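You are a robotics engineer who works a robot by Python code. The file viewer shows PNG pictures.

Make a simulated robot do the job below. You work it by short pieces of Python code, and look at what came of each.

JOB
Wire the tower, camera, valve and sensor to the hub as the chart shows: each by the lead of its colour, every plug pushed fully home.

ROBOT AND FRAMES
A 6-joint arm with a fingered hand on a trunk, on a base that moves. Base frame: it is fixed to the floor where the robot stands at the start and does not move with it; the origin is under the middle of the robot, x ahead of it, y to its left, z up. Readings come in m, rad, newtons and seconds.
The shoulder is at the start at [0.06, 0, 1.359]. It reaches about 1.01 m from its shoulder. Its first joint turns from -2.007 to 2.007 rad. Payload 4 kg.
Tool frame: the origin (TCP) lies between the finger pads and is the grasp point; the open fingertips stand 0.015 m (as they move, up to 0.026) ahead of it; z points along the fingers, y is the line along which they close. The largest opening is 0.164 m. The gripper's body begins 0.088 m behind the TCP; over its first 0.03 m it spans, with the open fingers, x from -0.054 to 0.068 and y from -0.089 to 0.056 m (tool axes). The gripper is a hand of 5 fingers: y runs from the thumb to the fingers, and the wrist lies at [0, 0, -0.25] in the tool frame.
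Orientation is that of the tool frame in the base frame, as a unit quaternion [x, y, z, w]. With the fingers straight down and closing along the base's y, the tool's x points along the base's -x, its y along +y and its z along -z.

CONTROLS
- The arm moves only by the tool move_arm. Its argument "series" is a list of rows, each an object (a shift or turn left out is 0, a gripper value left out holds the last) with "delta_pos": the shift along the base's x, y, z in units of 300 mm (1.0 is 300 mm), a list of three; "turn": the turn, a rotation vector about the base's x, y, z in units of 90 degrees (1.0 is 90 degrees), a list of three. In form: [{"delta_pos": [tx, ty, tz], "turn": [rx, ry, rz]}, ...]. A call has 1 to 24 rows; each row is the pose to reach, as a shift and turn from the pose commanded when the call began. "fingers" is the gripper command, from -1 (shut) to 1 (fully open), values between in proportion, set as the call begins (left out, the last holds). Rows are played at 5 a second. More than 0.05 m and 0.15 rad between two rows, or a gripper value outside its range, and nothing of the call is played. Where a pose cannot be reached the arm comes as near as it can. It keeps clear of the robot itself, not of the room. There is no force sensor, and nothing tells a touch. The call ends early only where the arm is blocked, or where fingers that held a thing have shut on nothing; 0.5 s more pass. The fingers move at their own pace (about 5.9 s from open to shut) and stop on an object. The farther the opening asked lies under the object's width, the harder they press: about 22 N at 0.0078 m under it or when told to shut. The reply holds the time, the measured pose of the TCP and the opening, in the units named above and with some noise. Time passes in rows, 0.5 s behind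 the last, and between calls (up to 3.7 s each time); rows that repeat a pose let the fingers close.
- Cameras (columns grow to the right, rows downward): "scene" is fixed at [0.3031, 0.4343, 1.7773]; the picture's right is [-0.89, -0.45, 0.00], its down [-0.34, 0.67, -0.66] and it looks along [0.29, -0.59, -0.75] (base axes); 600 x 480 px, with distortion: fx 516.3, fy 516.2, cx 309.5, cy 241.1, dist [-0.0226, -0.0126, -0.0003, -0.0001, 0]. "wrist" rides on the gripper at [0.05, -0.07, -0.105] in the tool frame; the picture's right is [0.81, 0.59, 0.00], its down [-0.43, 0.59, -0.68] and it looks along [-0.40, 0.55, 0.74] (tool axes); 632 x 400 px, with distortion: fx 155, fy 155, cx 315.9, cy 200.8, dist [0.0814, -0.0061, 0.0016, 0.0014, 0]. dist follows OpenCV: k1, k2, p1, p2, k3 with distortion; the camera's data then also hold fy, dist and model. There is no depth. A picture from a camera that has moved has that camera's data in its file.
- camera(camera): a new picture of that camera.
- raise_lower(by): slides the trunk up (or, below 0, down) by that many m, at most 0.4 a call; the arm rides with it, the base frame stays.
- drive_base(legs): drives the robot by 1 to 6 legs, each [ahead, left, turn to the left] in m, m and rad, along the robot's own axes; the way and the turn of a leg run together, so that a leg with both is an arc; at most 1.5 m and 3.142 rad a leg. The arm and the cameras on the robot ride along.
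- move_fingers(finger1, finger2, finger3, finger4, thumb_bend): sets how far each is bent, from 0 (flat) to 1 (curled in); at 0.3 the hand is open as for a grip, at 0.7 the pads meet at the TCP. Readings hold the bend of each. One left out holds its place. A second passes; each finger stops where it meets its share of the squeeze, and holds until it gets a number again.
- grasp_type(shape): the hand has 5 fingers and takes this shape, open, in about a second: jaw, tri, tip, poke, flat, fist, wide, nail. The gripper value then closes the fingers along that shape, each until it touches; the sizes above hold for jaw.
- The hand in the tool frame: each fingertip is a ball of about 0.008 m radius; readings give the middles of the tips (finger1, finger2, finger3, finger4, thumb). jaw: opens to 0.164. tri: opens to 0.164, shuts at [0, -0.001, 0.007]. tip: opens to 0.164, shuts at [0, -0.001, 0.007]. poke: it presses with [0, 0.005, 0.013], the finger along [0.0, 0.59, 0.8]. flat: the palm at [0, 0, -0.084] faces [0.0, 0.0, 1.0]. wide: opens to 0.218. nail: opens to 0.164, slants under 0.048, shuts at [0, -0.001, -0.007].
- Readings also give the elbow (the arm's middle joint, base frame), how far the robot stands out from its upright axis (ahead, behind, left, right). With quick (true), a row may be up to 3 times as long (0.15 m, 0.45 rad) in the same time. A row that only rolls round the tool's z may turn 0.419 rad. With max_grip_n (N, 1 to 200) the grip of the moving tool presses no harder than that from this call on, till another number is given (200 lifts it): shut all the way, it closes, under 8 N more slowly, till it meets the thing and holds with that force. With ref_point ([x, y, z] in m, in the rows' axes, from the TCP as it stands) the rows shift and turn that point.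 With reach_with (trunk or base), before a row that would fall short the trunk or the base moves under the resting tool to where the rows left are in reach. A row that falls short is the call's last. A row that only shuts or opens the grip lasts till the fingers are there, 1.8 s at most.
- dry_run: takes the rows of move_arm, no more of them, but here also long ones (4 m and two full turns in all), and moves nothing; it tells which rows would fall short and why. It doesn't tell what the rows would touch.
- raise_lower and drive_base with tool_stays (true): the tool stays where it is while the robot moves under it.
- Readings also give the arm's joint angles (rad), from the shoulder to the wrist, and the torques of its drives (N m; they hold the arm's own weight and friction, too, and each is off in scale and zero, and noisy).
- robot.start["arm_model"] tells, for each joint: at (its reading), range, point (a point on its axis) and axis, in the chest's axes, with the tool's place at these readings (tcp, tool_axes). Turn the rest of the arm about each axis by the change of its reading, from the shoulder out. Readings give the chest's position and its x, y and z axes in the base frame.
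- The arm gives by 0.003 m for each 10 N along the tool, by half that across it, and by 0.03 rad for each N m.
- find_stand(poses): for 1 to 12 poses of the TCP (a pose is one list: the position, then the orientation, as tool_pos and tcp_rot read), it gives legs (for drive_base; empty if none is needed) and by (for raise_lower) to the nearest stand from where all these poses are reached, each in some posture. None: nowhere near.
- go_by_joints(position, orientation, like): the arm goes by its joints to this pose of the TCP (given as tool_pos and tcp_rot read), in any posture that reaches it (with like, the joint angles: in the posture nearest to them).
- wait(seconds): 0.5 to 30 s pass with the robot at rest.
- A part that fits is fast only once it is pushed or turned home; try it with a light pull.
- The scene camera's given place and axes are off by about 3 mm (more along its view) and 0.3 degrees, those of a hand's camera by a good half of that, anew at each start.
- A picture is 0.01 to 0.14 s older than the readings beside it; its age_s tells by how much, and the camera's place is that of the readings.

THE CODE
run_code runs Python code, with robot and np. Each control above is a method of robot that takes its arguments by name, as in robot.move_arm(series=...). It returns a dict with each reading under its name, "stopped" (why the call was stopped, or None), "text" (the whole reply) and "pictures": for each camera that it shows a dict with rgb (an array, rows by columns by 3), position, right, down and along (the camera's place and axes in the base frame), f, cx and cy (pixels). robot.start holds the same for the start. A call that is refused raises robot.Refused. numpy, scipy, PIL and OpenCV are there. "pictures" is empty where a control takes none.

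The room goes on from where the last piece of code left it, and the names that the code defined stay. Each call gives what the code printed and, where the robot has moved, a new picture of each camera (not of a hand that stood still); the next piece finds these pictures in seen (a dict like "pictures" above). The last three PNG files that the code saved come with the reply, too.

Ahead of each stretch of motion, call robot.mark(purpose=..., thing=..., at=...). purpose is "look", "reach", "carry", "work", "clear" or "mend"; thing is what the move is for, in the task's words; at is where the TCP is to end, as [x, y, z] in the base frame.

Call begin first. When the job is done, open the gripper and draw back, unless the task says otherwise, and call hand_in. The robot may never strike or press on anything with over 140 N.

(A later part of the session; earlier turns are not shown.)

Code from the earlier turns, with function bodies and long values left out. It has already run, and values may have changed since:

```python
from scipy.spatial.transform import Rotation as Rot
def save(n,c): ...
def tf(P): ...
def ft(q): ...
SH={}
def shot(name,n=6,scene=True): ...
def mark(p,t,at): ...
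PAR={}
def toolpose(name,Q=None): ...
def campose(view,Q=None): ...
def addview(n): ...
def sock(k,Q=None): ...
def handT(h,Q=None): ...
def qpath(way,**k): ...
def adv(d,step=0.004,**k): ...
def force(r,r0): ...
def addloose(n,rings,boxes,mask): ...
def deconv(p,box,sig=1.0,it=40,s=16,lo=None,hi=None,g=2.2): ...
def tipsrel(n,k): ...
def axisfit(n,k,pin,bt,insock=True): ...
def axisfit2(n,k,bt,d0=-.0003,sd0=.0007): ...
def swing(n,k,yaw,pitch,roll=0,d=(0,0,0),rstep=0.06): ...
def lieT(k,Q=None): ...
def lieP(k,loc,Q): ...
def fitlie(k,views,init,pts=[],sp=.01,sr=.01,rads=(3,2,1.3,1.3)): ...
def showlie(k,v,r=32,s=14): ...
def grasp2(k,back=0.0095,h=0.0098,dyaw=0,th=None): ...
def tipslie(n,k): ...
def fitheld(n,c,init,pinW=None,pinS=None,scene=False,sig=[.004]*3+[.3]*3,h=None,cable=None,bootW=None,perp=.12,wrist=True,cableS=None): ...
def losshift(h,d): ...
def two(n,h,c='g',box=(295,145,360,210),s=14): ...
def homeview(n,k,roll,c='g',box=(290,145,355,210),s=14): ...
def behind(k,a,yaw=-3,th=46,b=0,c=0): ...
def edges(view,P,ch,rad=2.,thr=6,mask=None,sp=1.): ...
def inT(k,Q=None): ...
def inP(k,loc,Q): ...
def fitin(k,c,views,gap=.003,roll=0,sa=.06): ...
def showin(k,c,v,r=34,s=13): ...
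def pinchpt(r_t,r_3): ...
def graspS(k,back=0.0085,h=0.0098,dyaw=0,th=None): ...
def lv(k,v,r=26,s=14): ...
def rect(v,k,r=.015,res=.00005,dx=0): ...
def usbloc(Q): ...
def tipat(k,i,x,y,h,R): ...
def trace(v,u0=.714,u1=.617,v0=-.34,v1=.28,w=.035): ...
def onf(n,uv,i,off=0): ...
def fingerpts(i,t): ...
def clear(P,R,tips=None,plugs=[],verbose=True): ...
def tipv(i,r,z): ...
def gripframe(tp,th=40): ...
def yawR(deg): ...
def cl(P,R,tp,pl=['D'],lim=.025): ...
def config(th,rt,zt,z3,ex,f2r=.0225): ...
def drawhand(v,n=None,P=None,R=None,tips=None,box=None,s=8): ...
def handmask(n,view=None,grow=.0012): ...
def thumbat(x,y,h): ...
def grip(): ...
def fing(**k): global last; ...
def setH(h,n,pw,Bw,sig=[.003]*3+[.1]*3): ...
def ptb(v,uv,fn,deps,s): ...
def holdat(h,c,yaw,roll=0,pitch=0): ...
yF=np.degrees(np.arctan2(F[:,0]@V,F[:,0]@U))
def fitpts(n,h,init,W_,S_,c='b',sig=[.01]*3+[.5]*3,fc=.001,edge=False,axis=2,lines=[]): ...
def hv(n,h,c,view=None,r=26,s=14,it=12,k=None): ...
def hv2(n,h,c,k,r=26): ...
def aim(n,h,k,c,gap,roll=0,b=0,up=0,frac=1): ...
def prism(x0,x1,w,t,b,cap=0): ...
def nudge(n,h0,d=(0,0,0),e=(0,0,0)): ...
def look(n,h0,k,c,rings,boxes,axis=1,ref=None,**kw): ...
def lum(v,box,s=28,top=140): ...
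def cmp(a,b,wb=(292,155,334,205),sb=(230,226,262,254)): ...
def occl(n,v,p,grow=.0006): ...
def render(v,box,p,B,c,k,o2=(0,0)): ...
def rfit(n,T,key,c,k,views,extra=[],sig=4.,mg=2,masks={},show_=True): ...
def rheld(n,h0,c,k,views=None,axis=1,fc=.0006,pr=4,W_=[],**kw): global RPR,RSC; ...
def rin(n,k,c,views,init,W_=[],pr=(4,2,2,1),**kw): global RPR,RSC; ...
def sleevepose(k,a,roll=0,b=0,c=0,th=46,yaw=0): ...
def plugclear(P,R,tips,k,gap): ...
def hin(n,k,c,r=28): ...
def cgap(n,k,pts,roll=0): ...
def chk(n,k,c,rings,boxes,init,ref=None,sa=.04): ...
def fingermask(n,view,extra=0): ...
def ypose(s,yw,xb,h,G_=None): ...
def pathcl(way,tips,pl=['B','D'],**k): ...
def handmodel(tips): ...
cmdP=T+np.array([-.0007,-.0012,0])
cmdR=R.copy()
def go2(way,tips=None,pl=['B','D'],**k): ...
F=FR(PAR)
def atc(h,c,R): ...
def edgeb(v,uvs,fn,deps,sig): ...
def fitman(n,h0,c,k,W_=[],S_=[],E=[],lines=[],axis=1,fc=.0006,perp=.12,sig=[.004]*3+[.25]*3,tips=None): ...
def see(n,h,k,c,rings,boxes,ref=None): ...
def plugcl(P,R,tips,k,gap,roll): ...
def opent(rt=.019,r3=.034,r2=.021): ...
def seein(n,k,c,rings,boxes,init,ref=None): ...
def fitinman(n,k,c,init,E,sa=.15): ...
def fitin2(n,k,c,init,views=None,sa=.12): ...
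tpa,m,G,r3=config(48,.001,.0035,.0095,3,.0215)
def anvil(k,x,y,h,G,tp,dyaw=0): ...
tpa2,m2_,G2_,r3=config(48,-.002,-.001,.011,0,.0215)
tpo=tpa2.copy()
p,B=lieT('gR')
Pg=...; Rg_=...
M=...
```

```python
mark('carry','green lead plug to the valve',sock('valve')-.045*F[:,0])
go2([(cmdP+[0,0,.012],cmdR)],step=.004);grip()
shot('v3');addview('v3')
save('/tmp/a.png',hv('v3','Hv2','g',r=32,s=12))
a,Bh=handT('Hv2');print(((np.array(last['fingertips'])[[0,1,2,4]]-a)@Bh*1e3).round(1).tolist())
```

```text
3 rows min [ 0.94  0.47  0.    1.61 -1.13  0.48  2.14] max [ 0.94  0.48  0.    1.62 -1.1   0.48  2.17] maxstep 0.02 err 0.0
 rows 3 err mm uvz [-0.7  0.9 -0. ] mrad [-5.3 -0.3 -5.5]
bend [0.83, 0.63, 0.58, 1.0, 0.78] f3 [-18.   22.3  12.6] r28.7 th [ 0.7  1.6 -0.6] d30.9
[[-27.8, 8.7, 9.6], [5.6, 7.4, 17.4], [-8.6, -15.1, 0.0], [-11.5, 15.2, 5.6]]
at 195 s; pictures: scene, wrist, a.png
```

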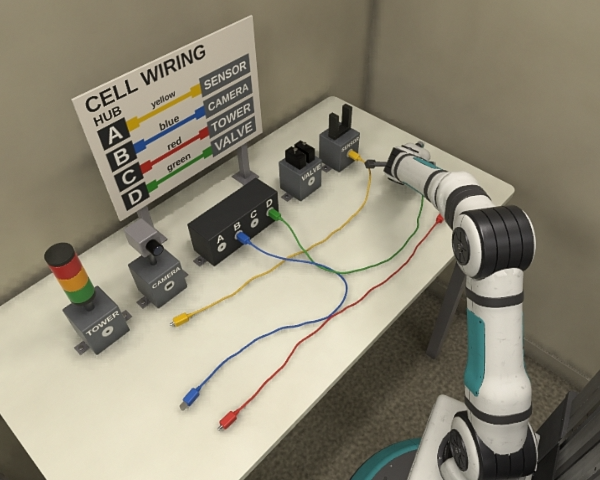

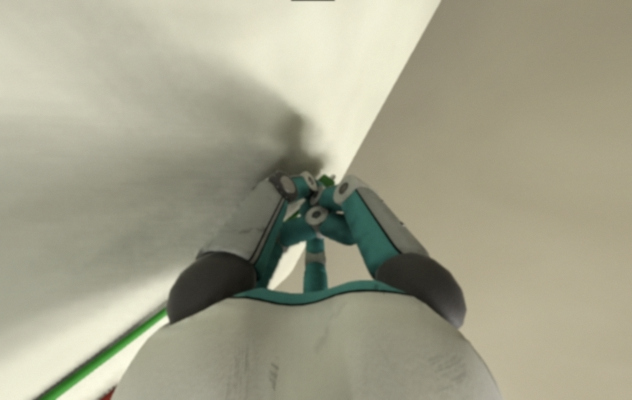

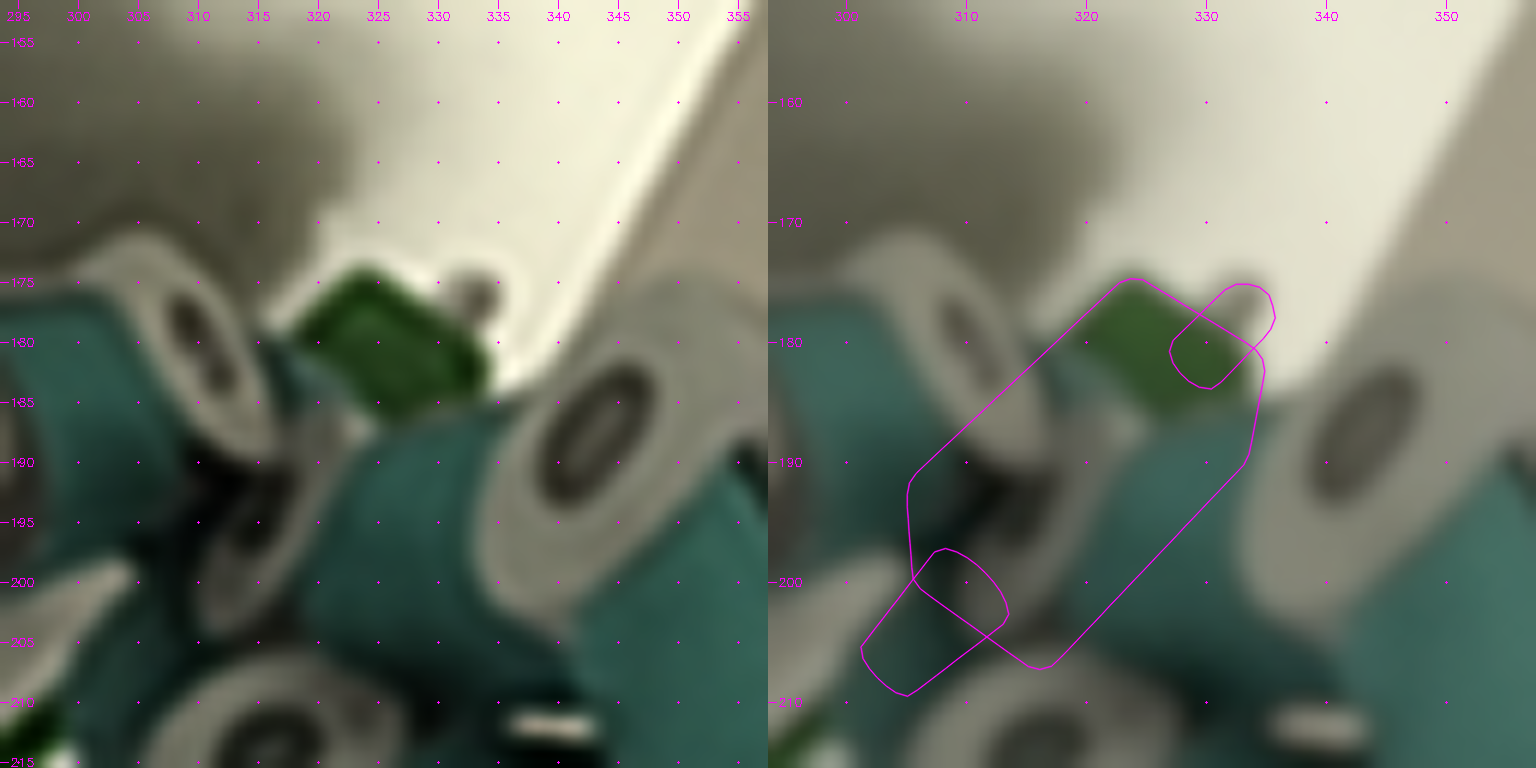

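```python
E3=[('','body',[(319,177.7),(322,174.8),(326,175),(329,177.5),(333,180),(334.3,183)],.35)]
fitman('v3','Hv2','g',None,[((332.5,177.0),(22.25,0,0),.5)],[],E3,[],sig=[.001,.001,.001,.05,.05,.03],perp=.3)
tp=np.array(last['fingertips']);h='Hv3'
wa=holdat(h,ft([.705,-.455,.8607+.055]),-44,12)
wb=holdat(h,ft([.738,-.37,.8607+.082]),-27,28)
wc=holdat(h,ft([.755,-.28,.8607+.066]),-10,40)
wd=holdat(h,sock('valve')+F@[-.050,-.006,.004],-1,45)
P3,R3=holdat(h,sock('valve')+F@[-.025-.008,0,0],yF,45)
way=[wa,wb,wc,wd+(.018,),(P3,R3,.009)]
pathcl(way,tp,['sensor','D'],step=.025,rstep=.08)
print(cl(P3+F[:,0]*.016,R3,tp,['sensor','D']))
```

```text
Hv3 [ -0.3 -12.7   0.3] [25.3  4.6 -0.7] sd [0.4 0.4 0.5] [2.4 1.8 1.3] 
 res [[0.3, 0.3], [0.0, 0.1, 0.9, -0.5, -0.5, 0.2], [-0.0, -0.3, 0.3]]
 tips in plug f1,f2,f3,th [[-27.8, 8.9, 10.0], [5.6, 7.6, 17.8], [-8.7, -15.2, 1.1], [-11.4, 15.2, 5.8]]
{'valve': (19.9, 'f2', 17)}
18 rows min [ 0.93  0.26  0.    1.6  -1.01  0.35  0.08] max [0.98 0.45 0.   1.74 1.07 0.82 2.06] maxstep 0.25 err 0.0
{'valve': (3.9, 'f2'), 'valvetop': (16.4, 'f2')}
at 195 s; pictures: none, as the robot has not moved
```

```python
go2(way,step=.025,rstep=.08);grip()
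see('v4','Hv3','valve','g',['valve','sensor'],['valve','hub'])
```

```text
18 rows min [ 0.93  0.26  0.    1.6  -1.01  0.35  0.08] max [0.98 0.45 0.   1.74 1.07 0.82 2.06] maxstep 0.25 err 0.0
 rows 18 err mm uvz [ 0.1 -0.5  0.1] mrad [ 0.4  7.6 -4.3]
bend [0.83, 0.63, 0.58, 1.0, 0.77] f3 [-18.   22.3  12.6] r28.7 th [ 0.7  1.6 -0.6] d30.9
tip - socket (in, left, up) mm [-8.62 -0.56  1.  ] yaw,pitch,roll [-0.1  0.4 45.1] T [-0.6  0.2  1.1  1.4 -1.3 -0.2]
at 200 s; pictures: scene, wrist, a.png, b.png
```

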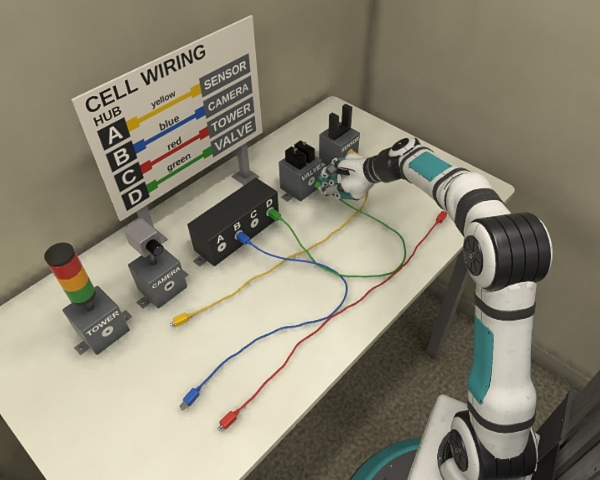

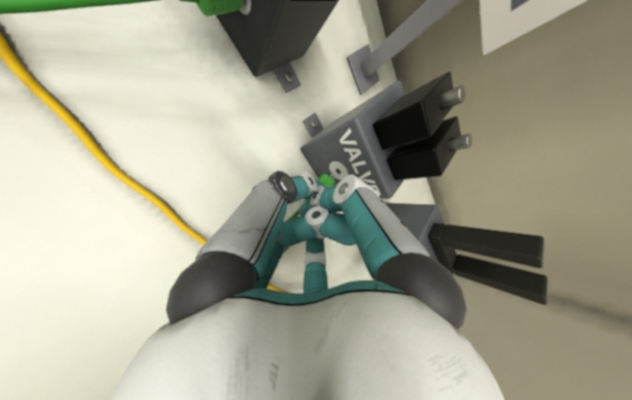

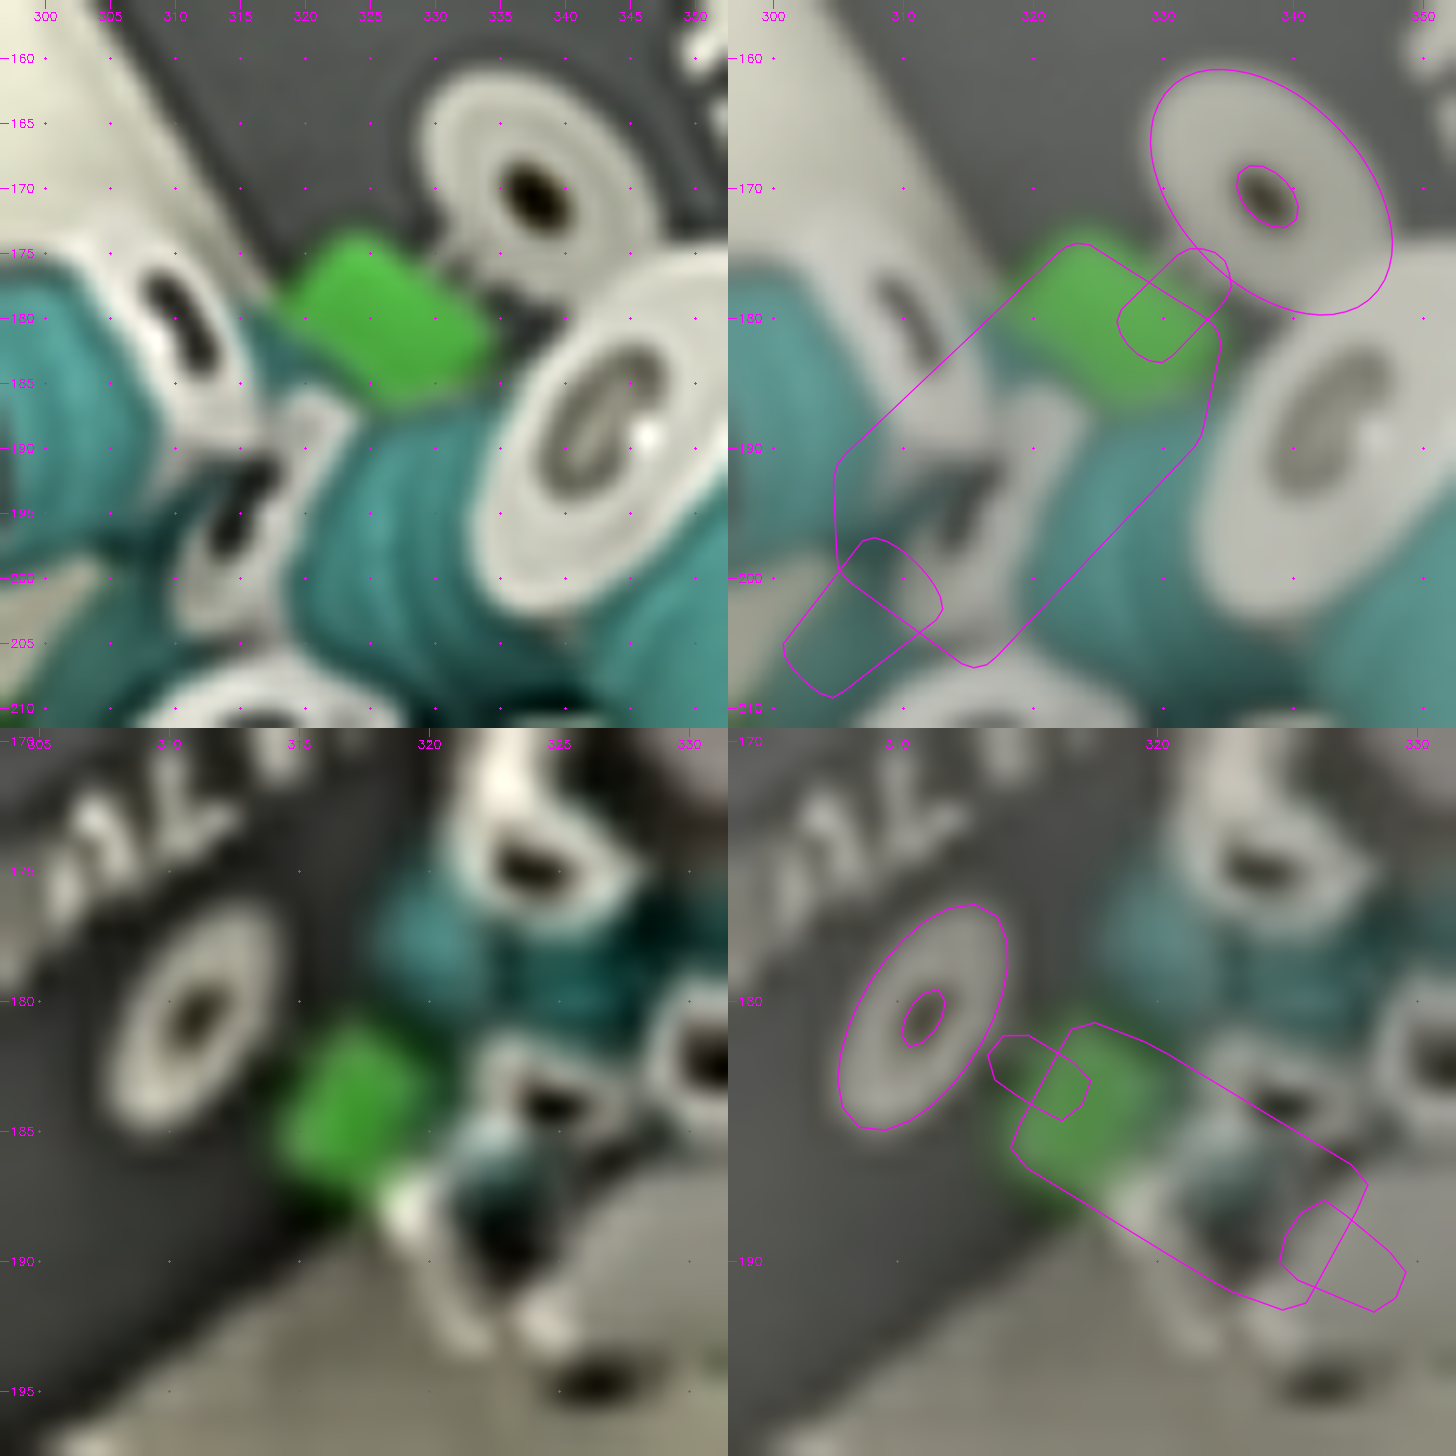

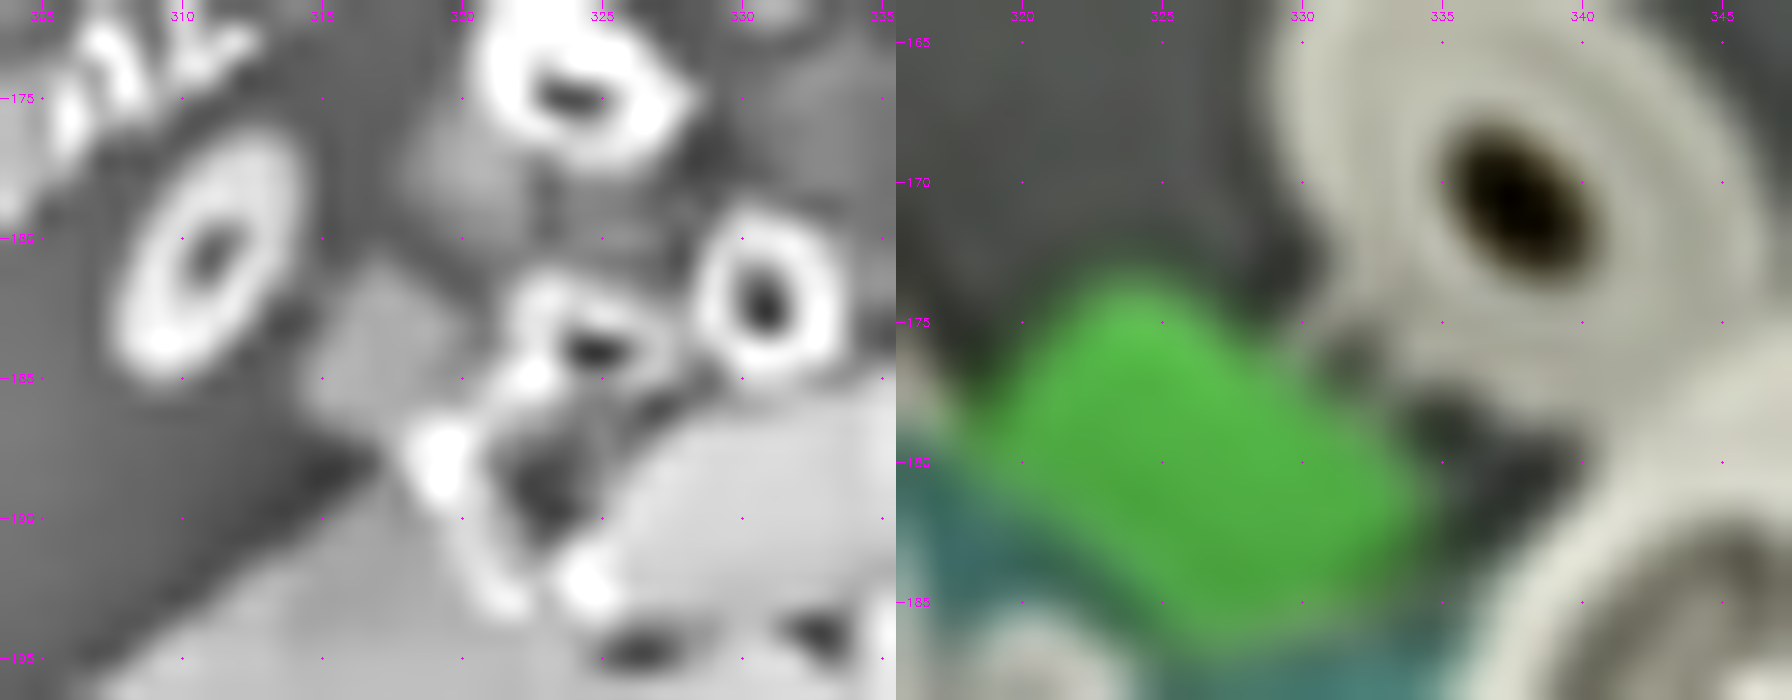

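```python
P3,R3=aim('v4','Hv3','valve','g',.002,45,b=-.0003)
mark('work','push the green plug into the valve',P3+F[:,0]*.012)
go2([(P3,R3,.003),(P3+F[:,0]*.0042,R3)],step=.0016);grip()
see('v5','Hv3','valve','g',['valve','sensor'],['valve','hub'],'v4')
```

```text
5 rows min [0.92 0.36 0.   1.65 1.07 0.8  0.09] max [0.93 0.38 0.   1.67 1.07 0.81 0.1 ] maxstep 0.01 err 0.0
 rows 5 err mm uvz [-2.  -1.3  0.3] mrad [-0.   0.1 -6.6]
bend [0.83, 0.63, 0.58, 1.0, 0.76] f3 [-19.   20.7  12.6] r28.1 th [ 0.7  1.6 -0.6] d30.4
force [ 1.9  0.2 -0.2]
tip - socket (in, left, up) mm [ 1.55 -1.18 -0.45] yaw,pitch,roll [-0.1 -0.3 45.2] T [ 0.7 -0.3  0.3  1.8 -1.3 -1.7]
at 201 s; pictures: scene, wrist, a.png, b.png
```

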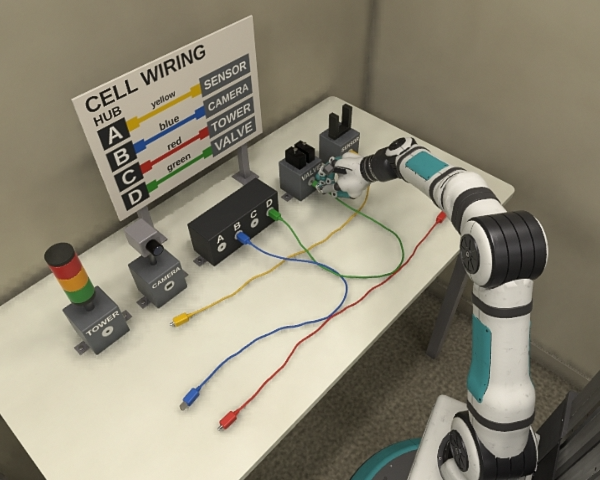

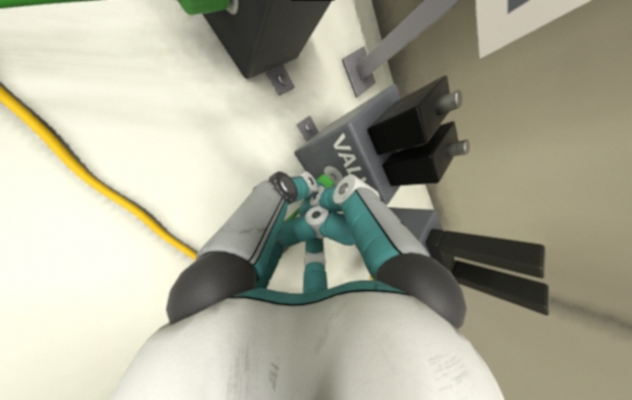

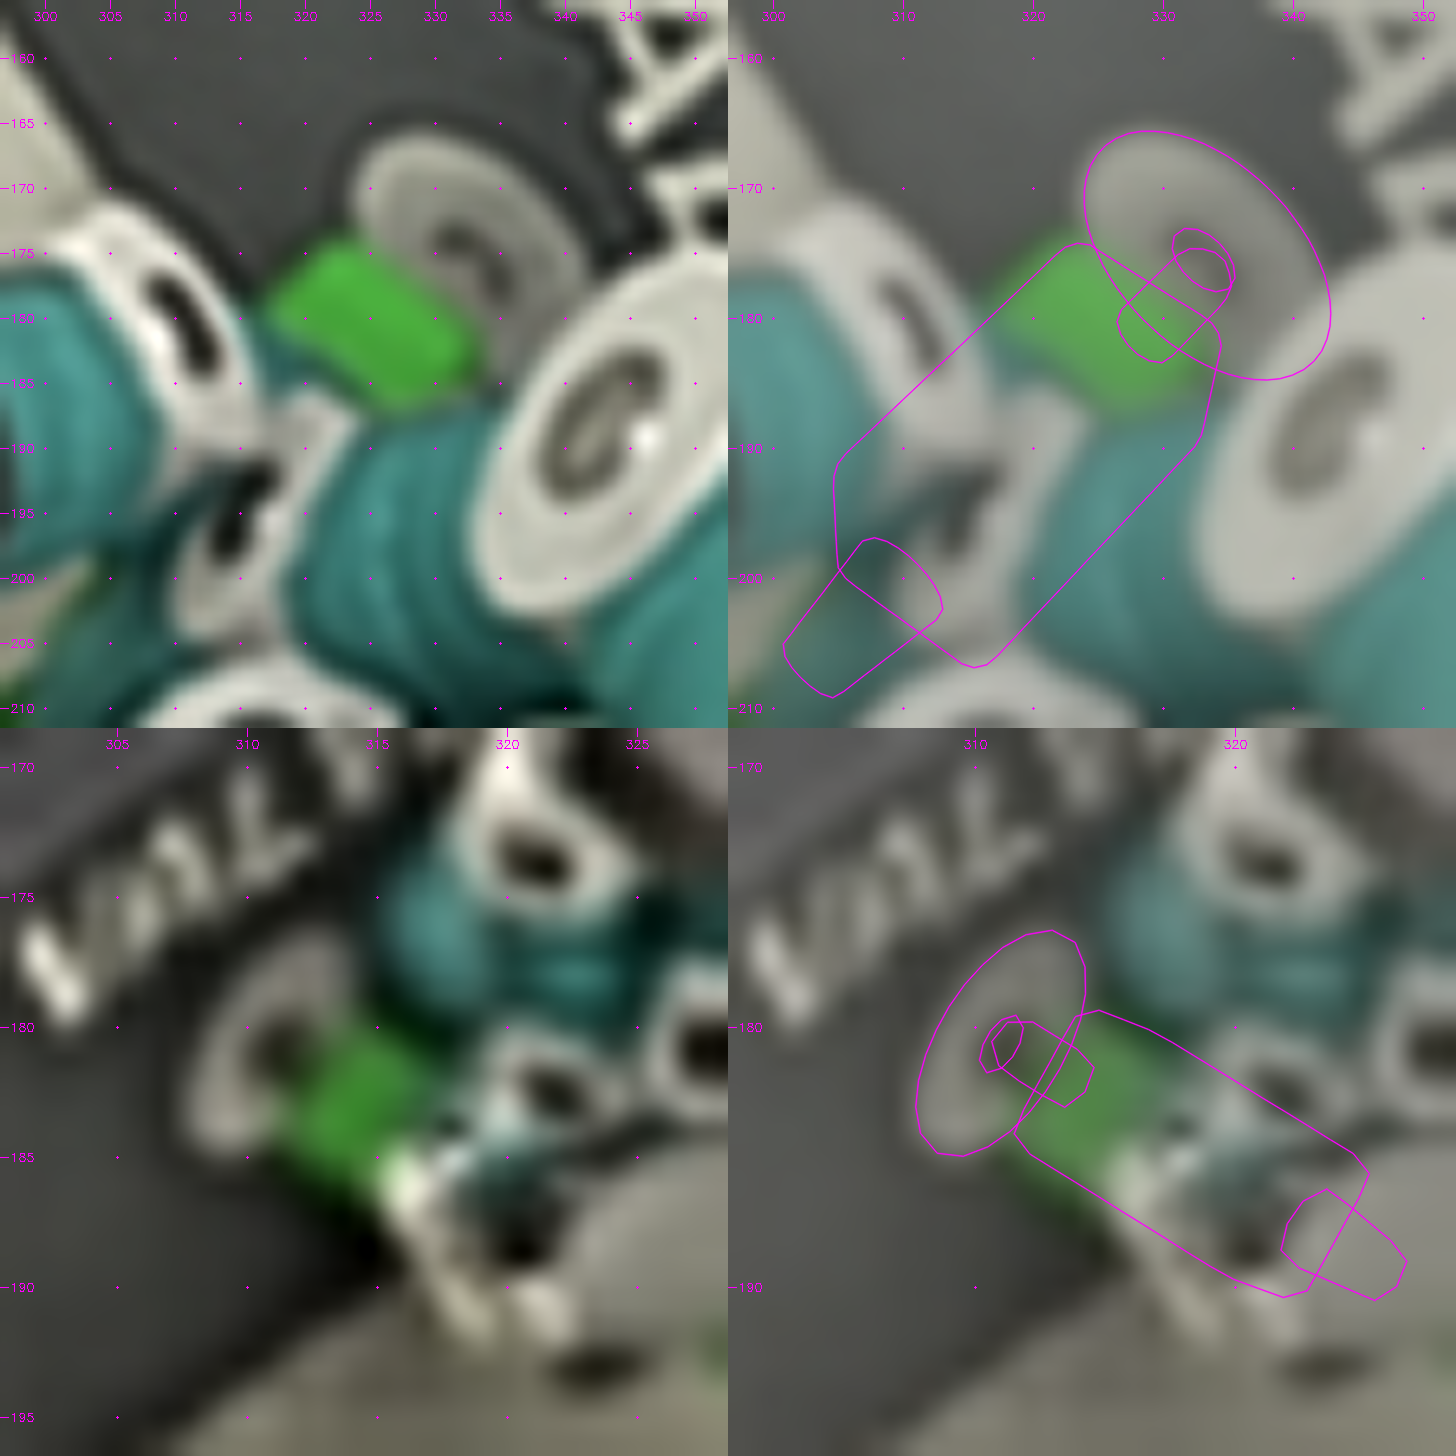

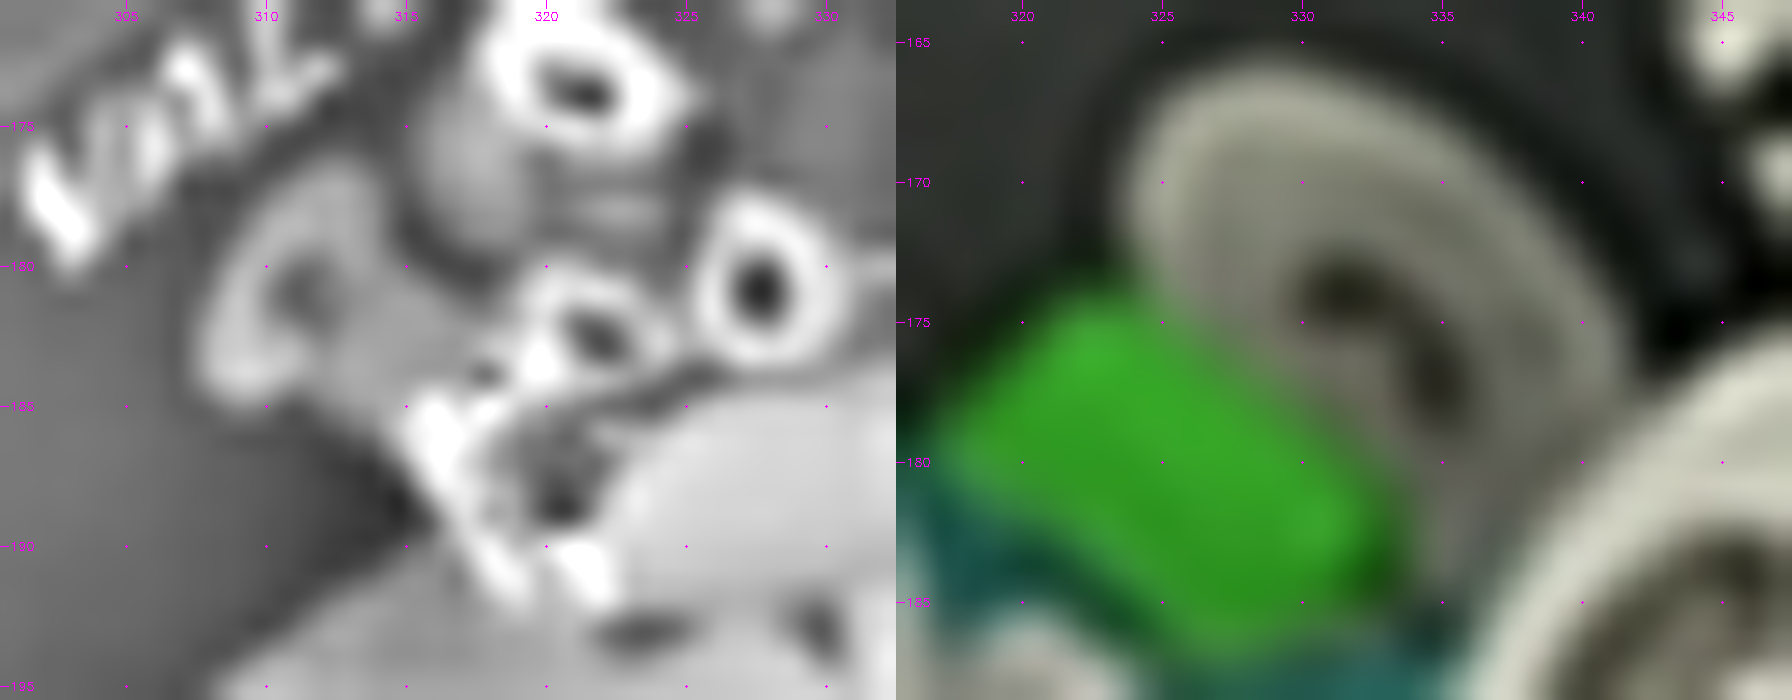

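```python
adv([.006,.0012,-.0003],step=.0015,quiet=True);grip()
see('v6','Hv3','valve','g',['valve','sensor'],['valve','hub'],'v4');t=tipsrel('v6','valve')
fitin2('v6','valve','g',[6,0,0,45],['v6'],.04)
```

```text
rows 5 err mm uvz [-1.1 -2.1 -0.8] mrad [-0.   0.1 -6.6]
bend [0.83, 0.63, 0.58, 1.0, 0.77] f3 [-19.   20.7  12.6] r28.1 th [ 0.7  1.6 -0.6] d30.4
force [2.7 0.3 0.7]
tip - socket (in, left, up) mm [ 6.72  0.22 -0.42] yaw,pitch,roll [-0.2 -0.2 45.1] T [-0.6  1.3  1.8  1.9 -1.6 -0.3]
v6 tips rel. socket f1,f2,f3,th [[-47.3, -1.7, 13.1], [-12.7, -6.9, 17.5], [-27.9, -9.6, -11.1], [-29.7, 7.0, 14.3]] mid [-28.8  -1.3   1.6]
valve gap mm 8.47 +- 0.94 yaw,pitch,roll [ 0.3  0.  43.3] [1.8 2.2 9.9] sleeve [-45.5  -0.3   0. ]
at 203 s; pictures: scene, wrist, b.png, a.png
```

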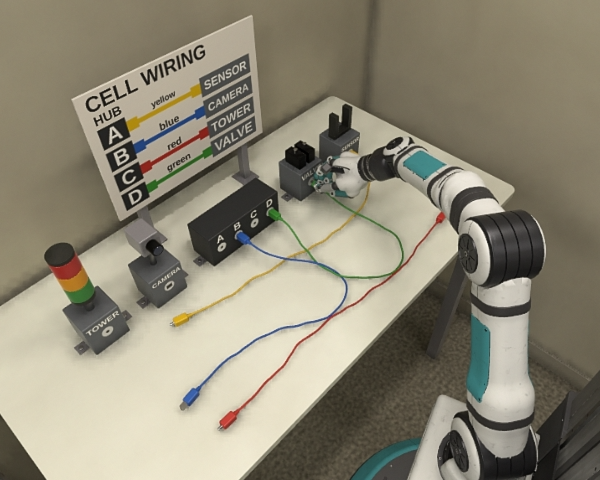

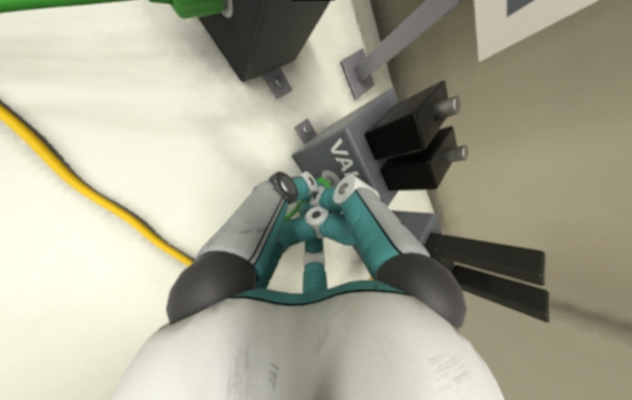

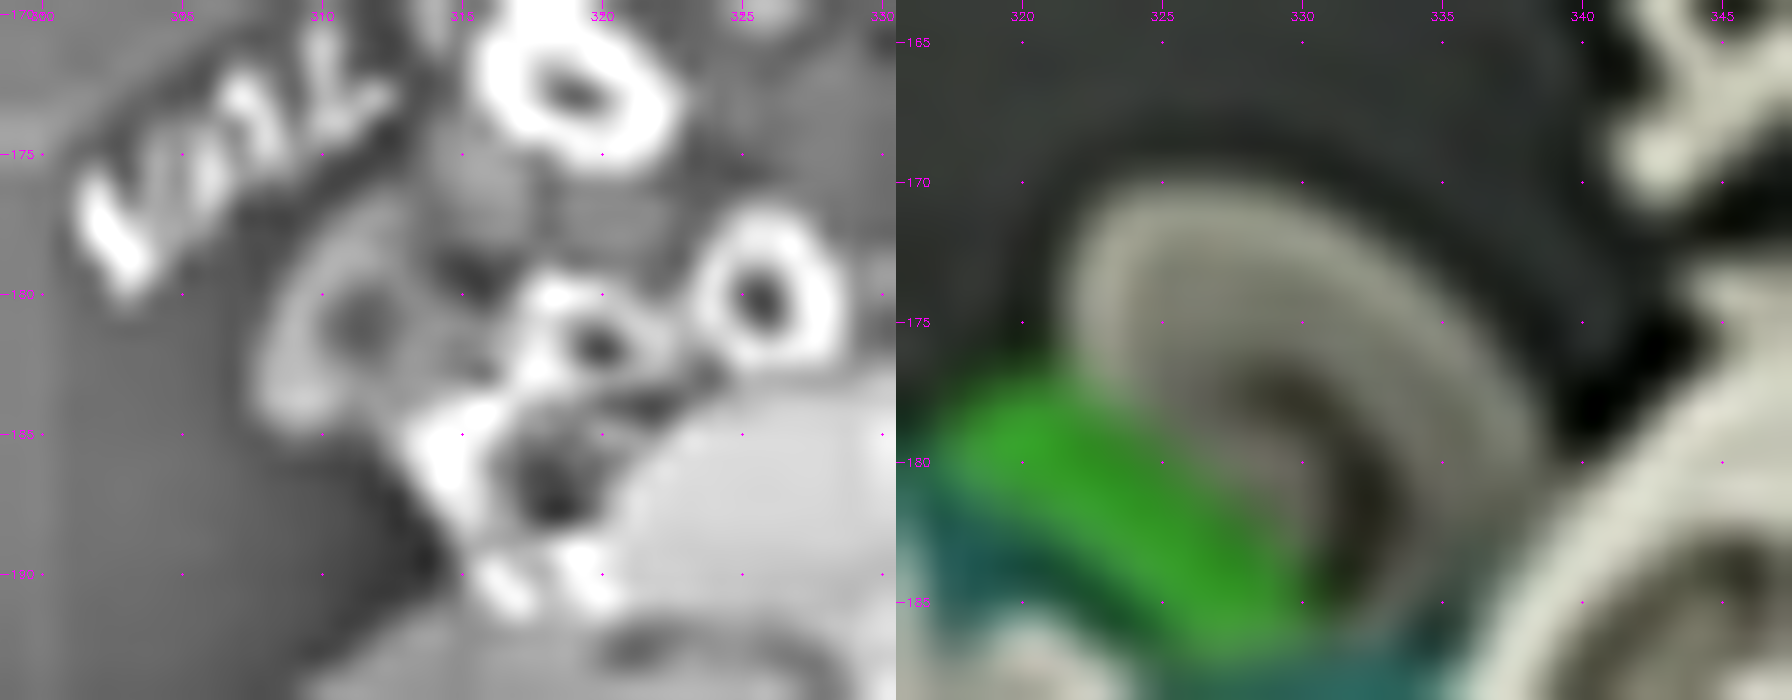

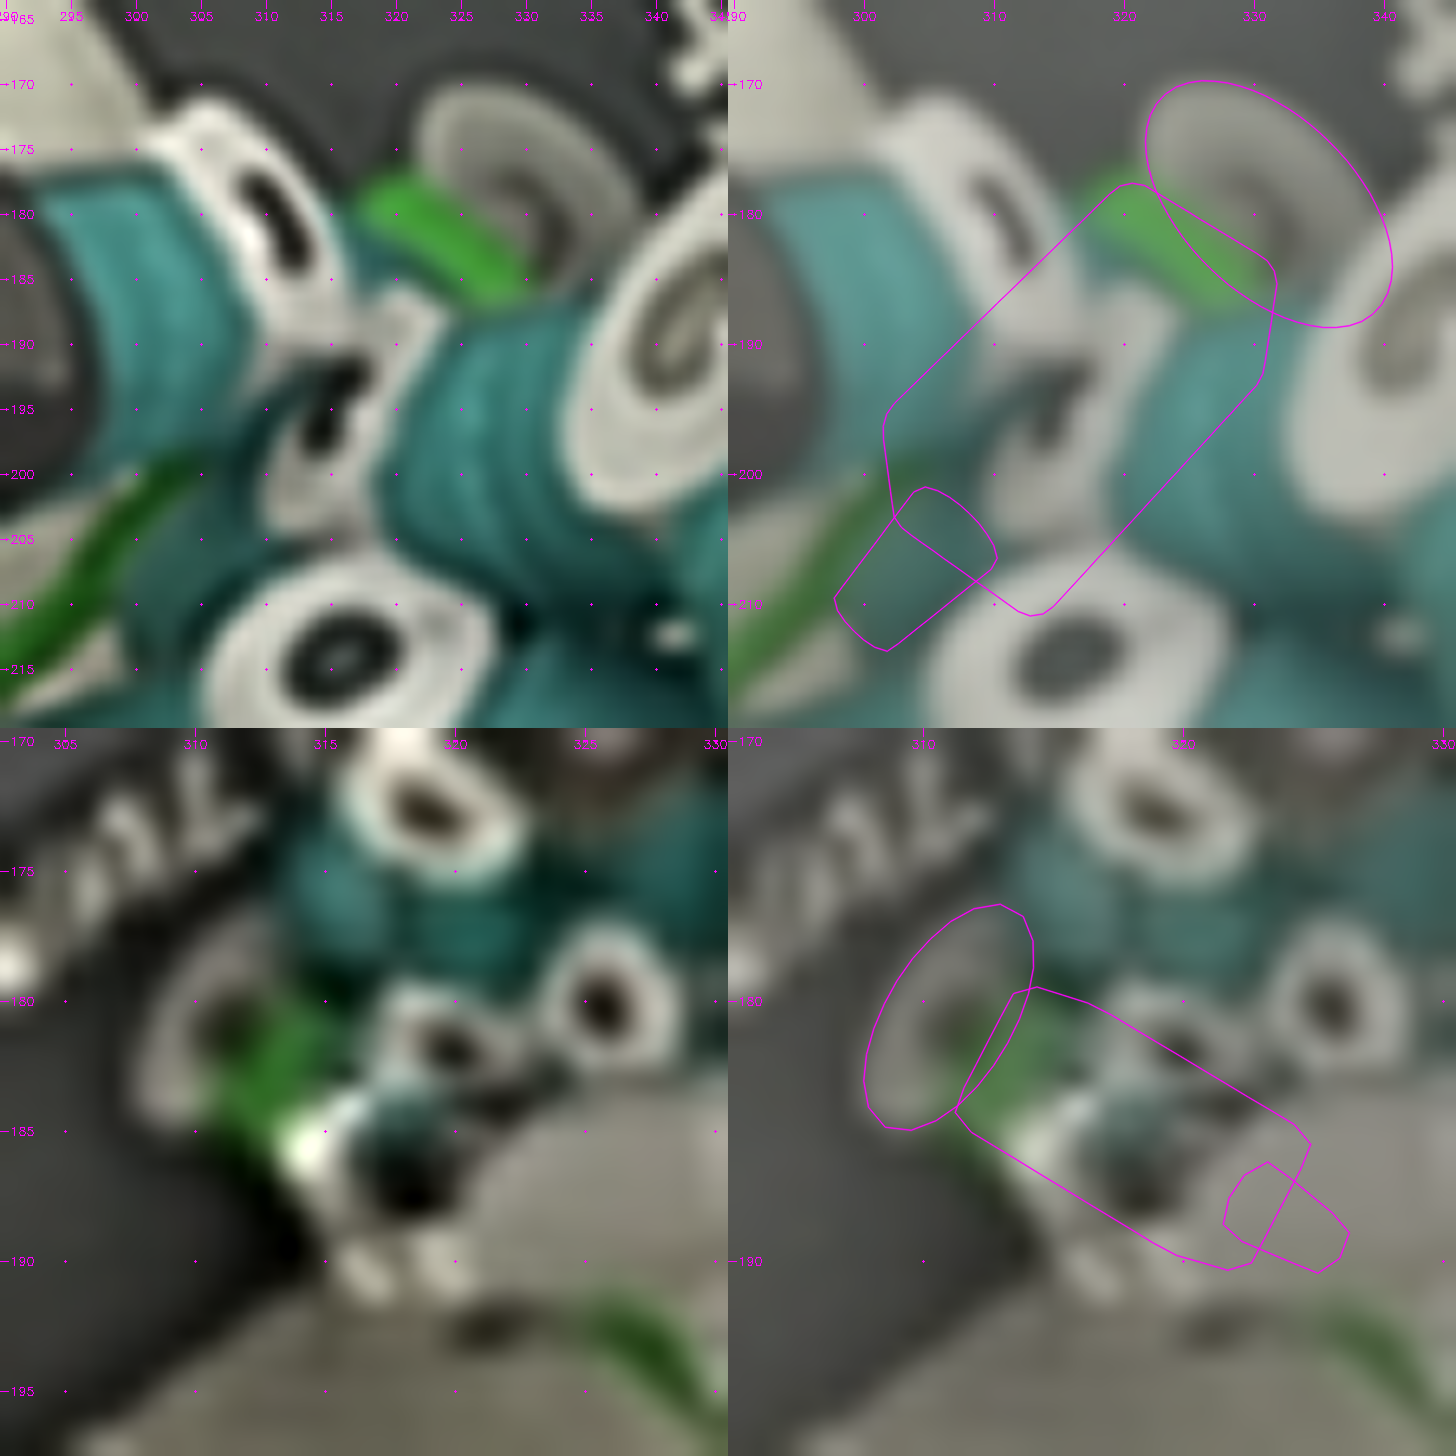

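```python
adv([.005,-.0011,0],step=.0015,quiet=True)
seein('v7','valve','g',['valve','sensor'],['valve','hub'],[6,-3,0,45],'v4')
fitin2('v7','valve','g',[6,-3,0,45],['v7'],.03)
T,R=toolpose('v7');print(cl(T,R,last['fingertips']))
```

```text
rows 4 err mm uvz [-1.6 -1.6  0.1] mrad [ 1.8 -0.  -5.8]
bend [0.84, 0.64, 0.58, 1.0, 0.75] f3 [-19.5  20.8  13. ] r28.5 th [-0.2  2.2 -1.2] d30.3
v7 tips rel. socket f1,f2,f3,th [[-42.4, -3.0, 12.9], [-9.7, -6.6, 18.5], [-23.0, -10.9, -11.9], [-25.6, 5.0, 13.8]] mid [-24.3  -2.9   1. ]
force [6.6 1.1 0.1]
pinch pt [-22.    9.4   6.6]
valve gap mm 8.99 +- 0.77 yaw,pitch,roll [-2.2  0.2 56.9] [1.6 1.7 9.9] sleeve [-45.9   1.9   0.2]
{'valve': (2.1, 'f2'), 'valvetop': (14.3, 'f2')}
at 204 s; pictures: scene, wrist, a.png
```

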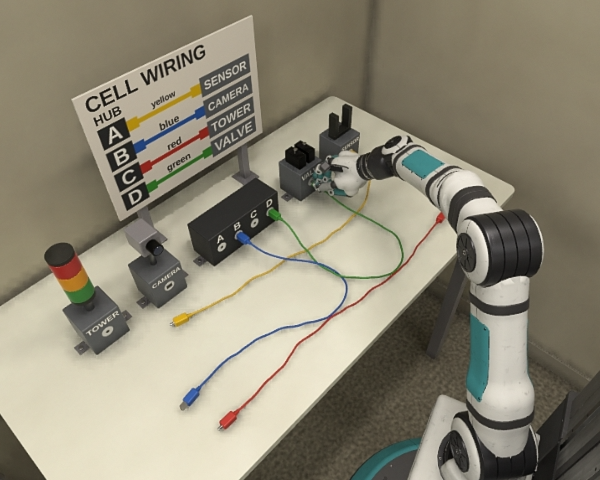

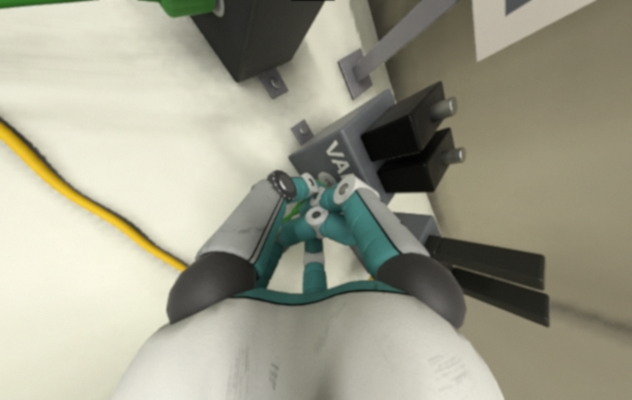

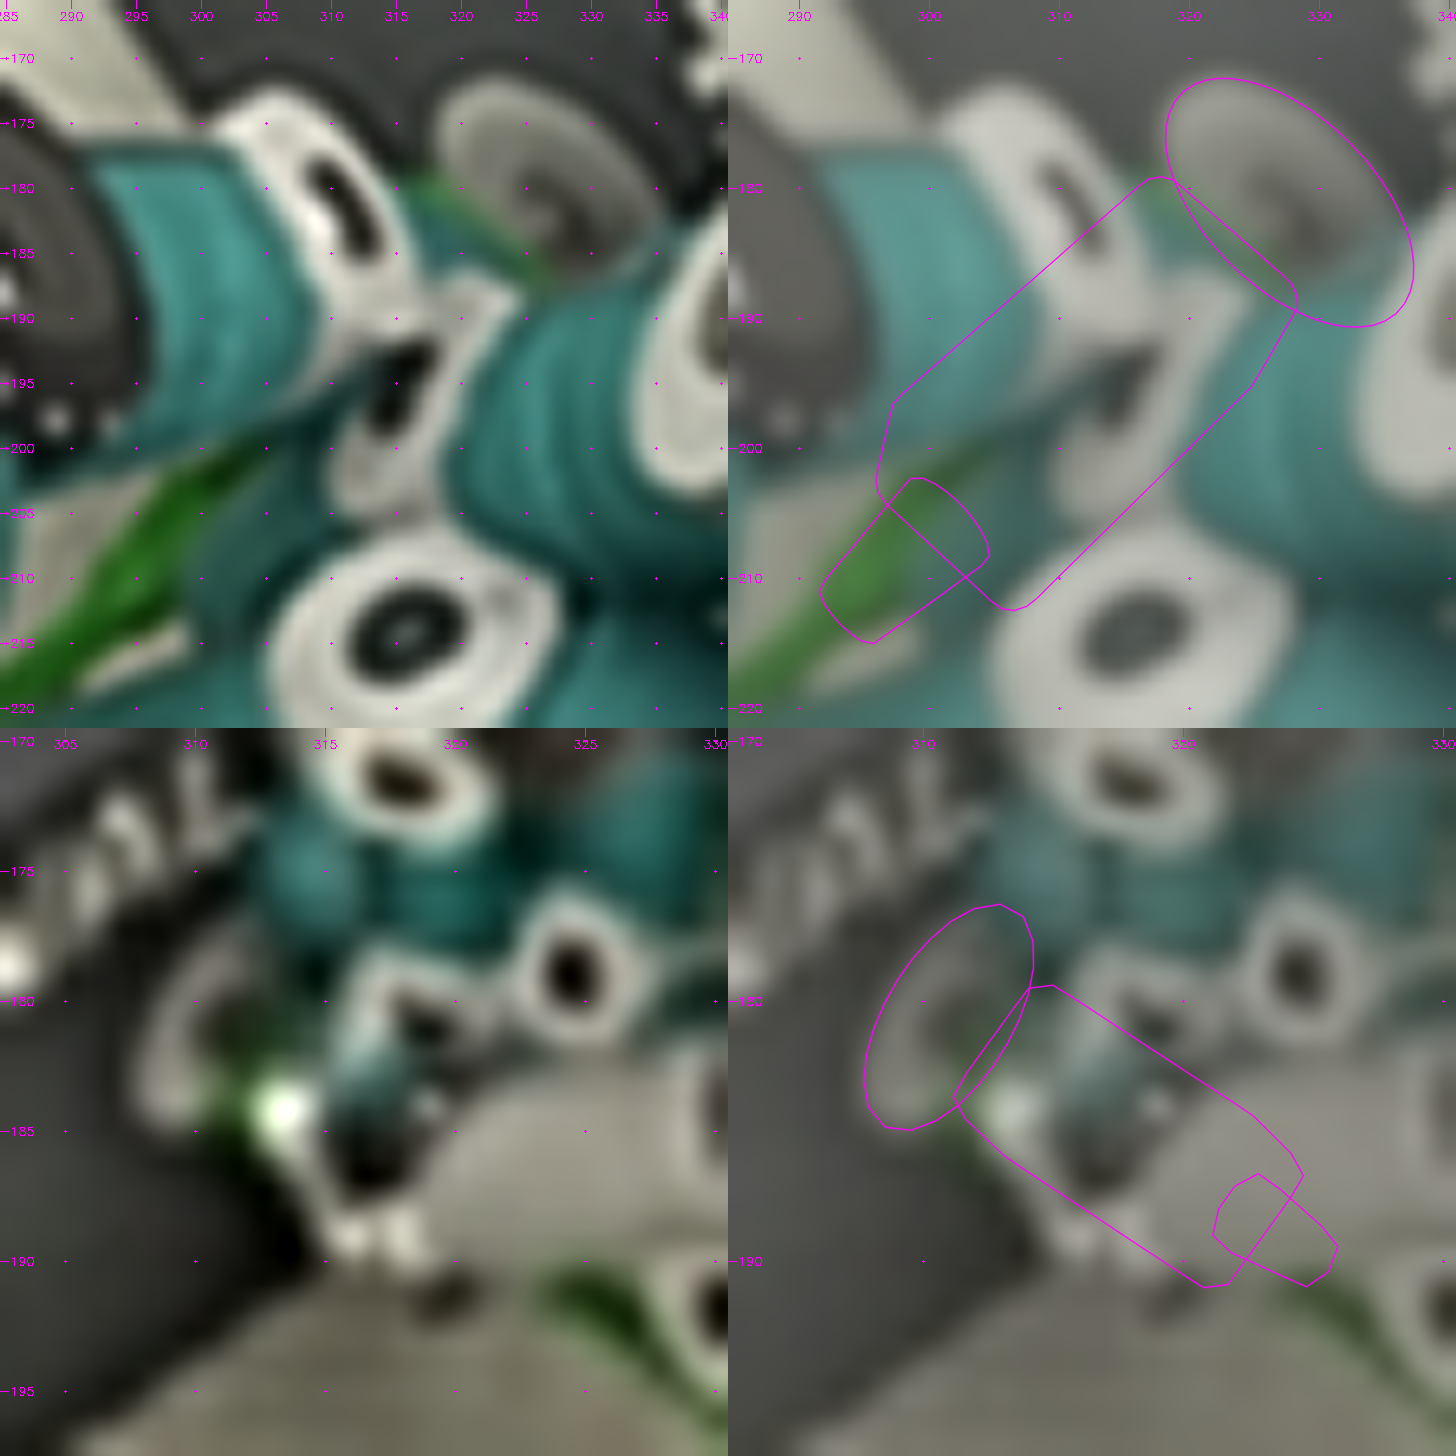

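```python
save('/tmp/a.png',np.vstack([np.hstack([rect(v,k) for v,k in(('v5','valve'),('v6','valve'),('v7','valve'))]),np.hstack([rect(v,k) for v,k in(('y9','sensor'),('y10','sensor'),('g33','D'))])]))
save('/tmp/b.png',deconv(SH['v7'],(280,165,345,225),s=17,it=25,hi=170))
for n,k in(('v6','valve'),('v7','valve'),('y9','sensor'),('y10','sensor'),('y11','sensor'),('g33','D')):
    d=campose(n)[0]-sock(k);print(n,(d/np.linalg.norm(d))@F)
```

```text
v6 [-0.56340856  0.32990499  0.75745198]
v7 [-0.54535406  0.32763716  0.77151983]
y9 [-0.59958079  0.18043773  0.77970835]
y10 [-0.57455902  0.17661734  0.79917973]
y11 [-0.62846431  0.39549961  0.66978555]
g33 [-0.41468578  0.6239584   0.66235309]
at 204 s; pictures: a.png, b.png
```

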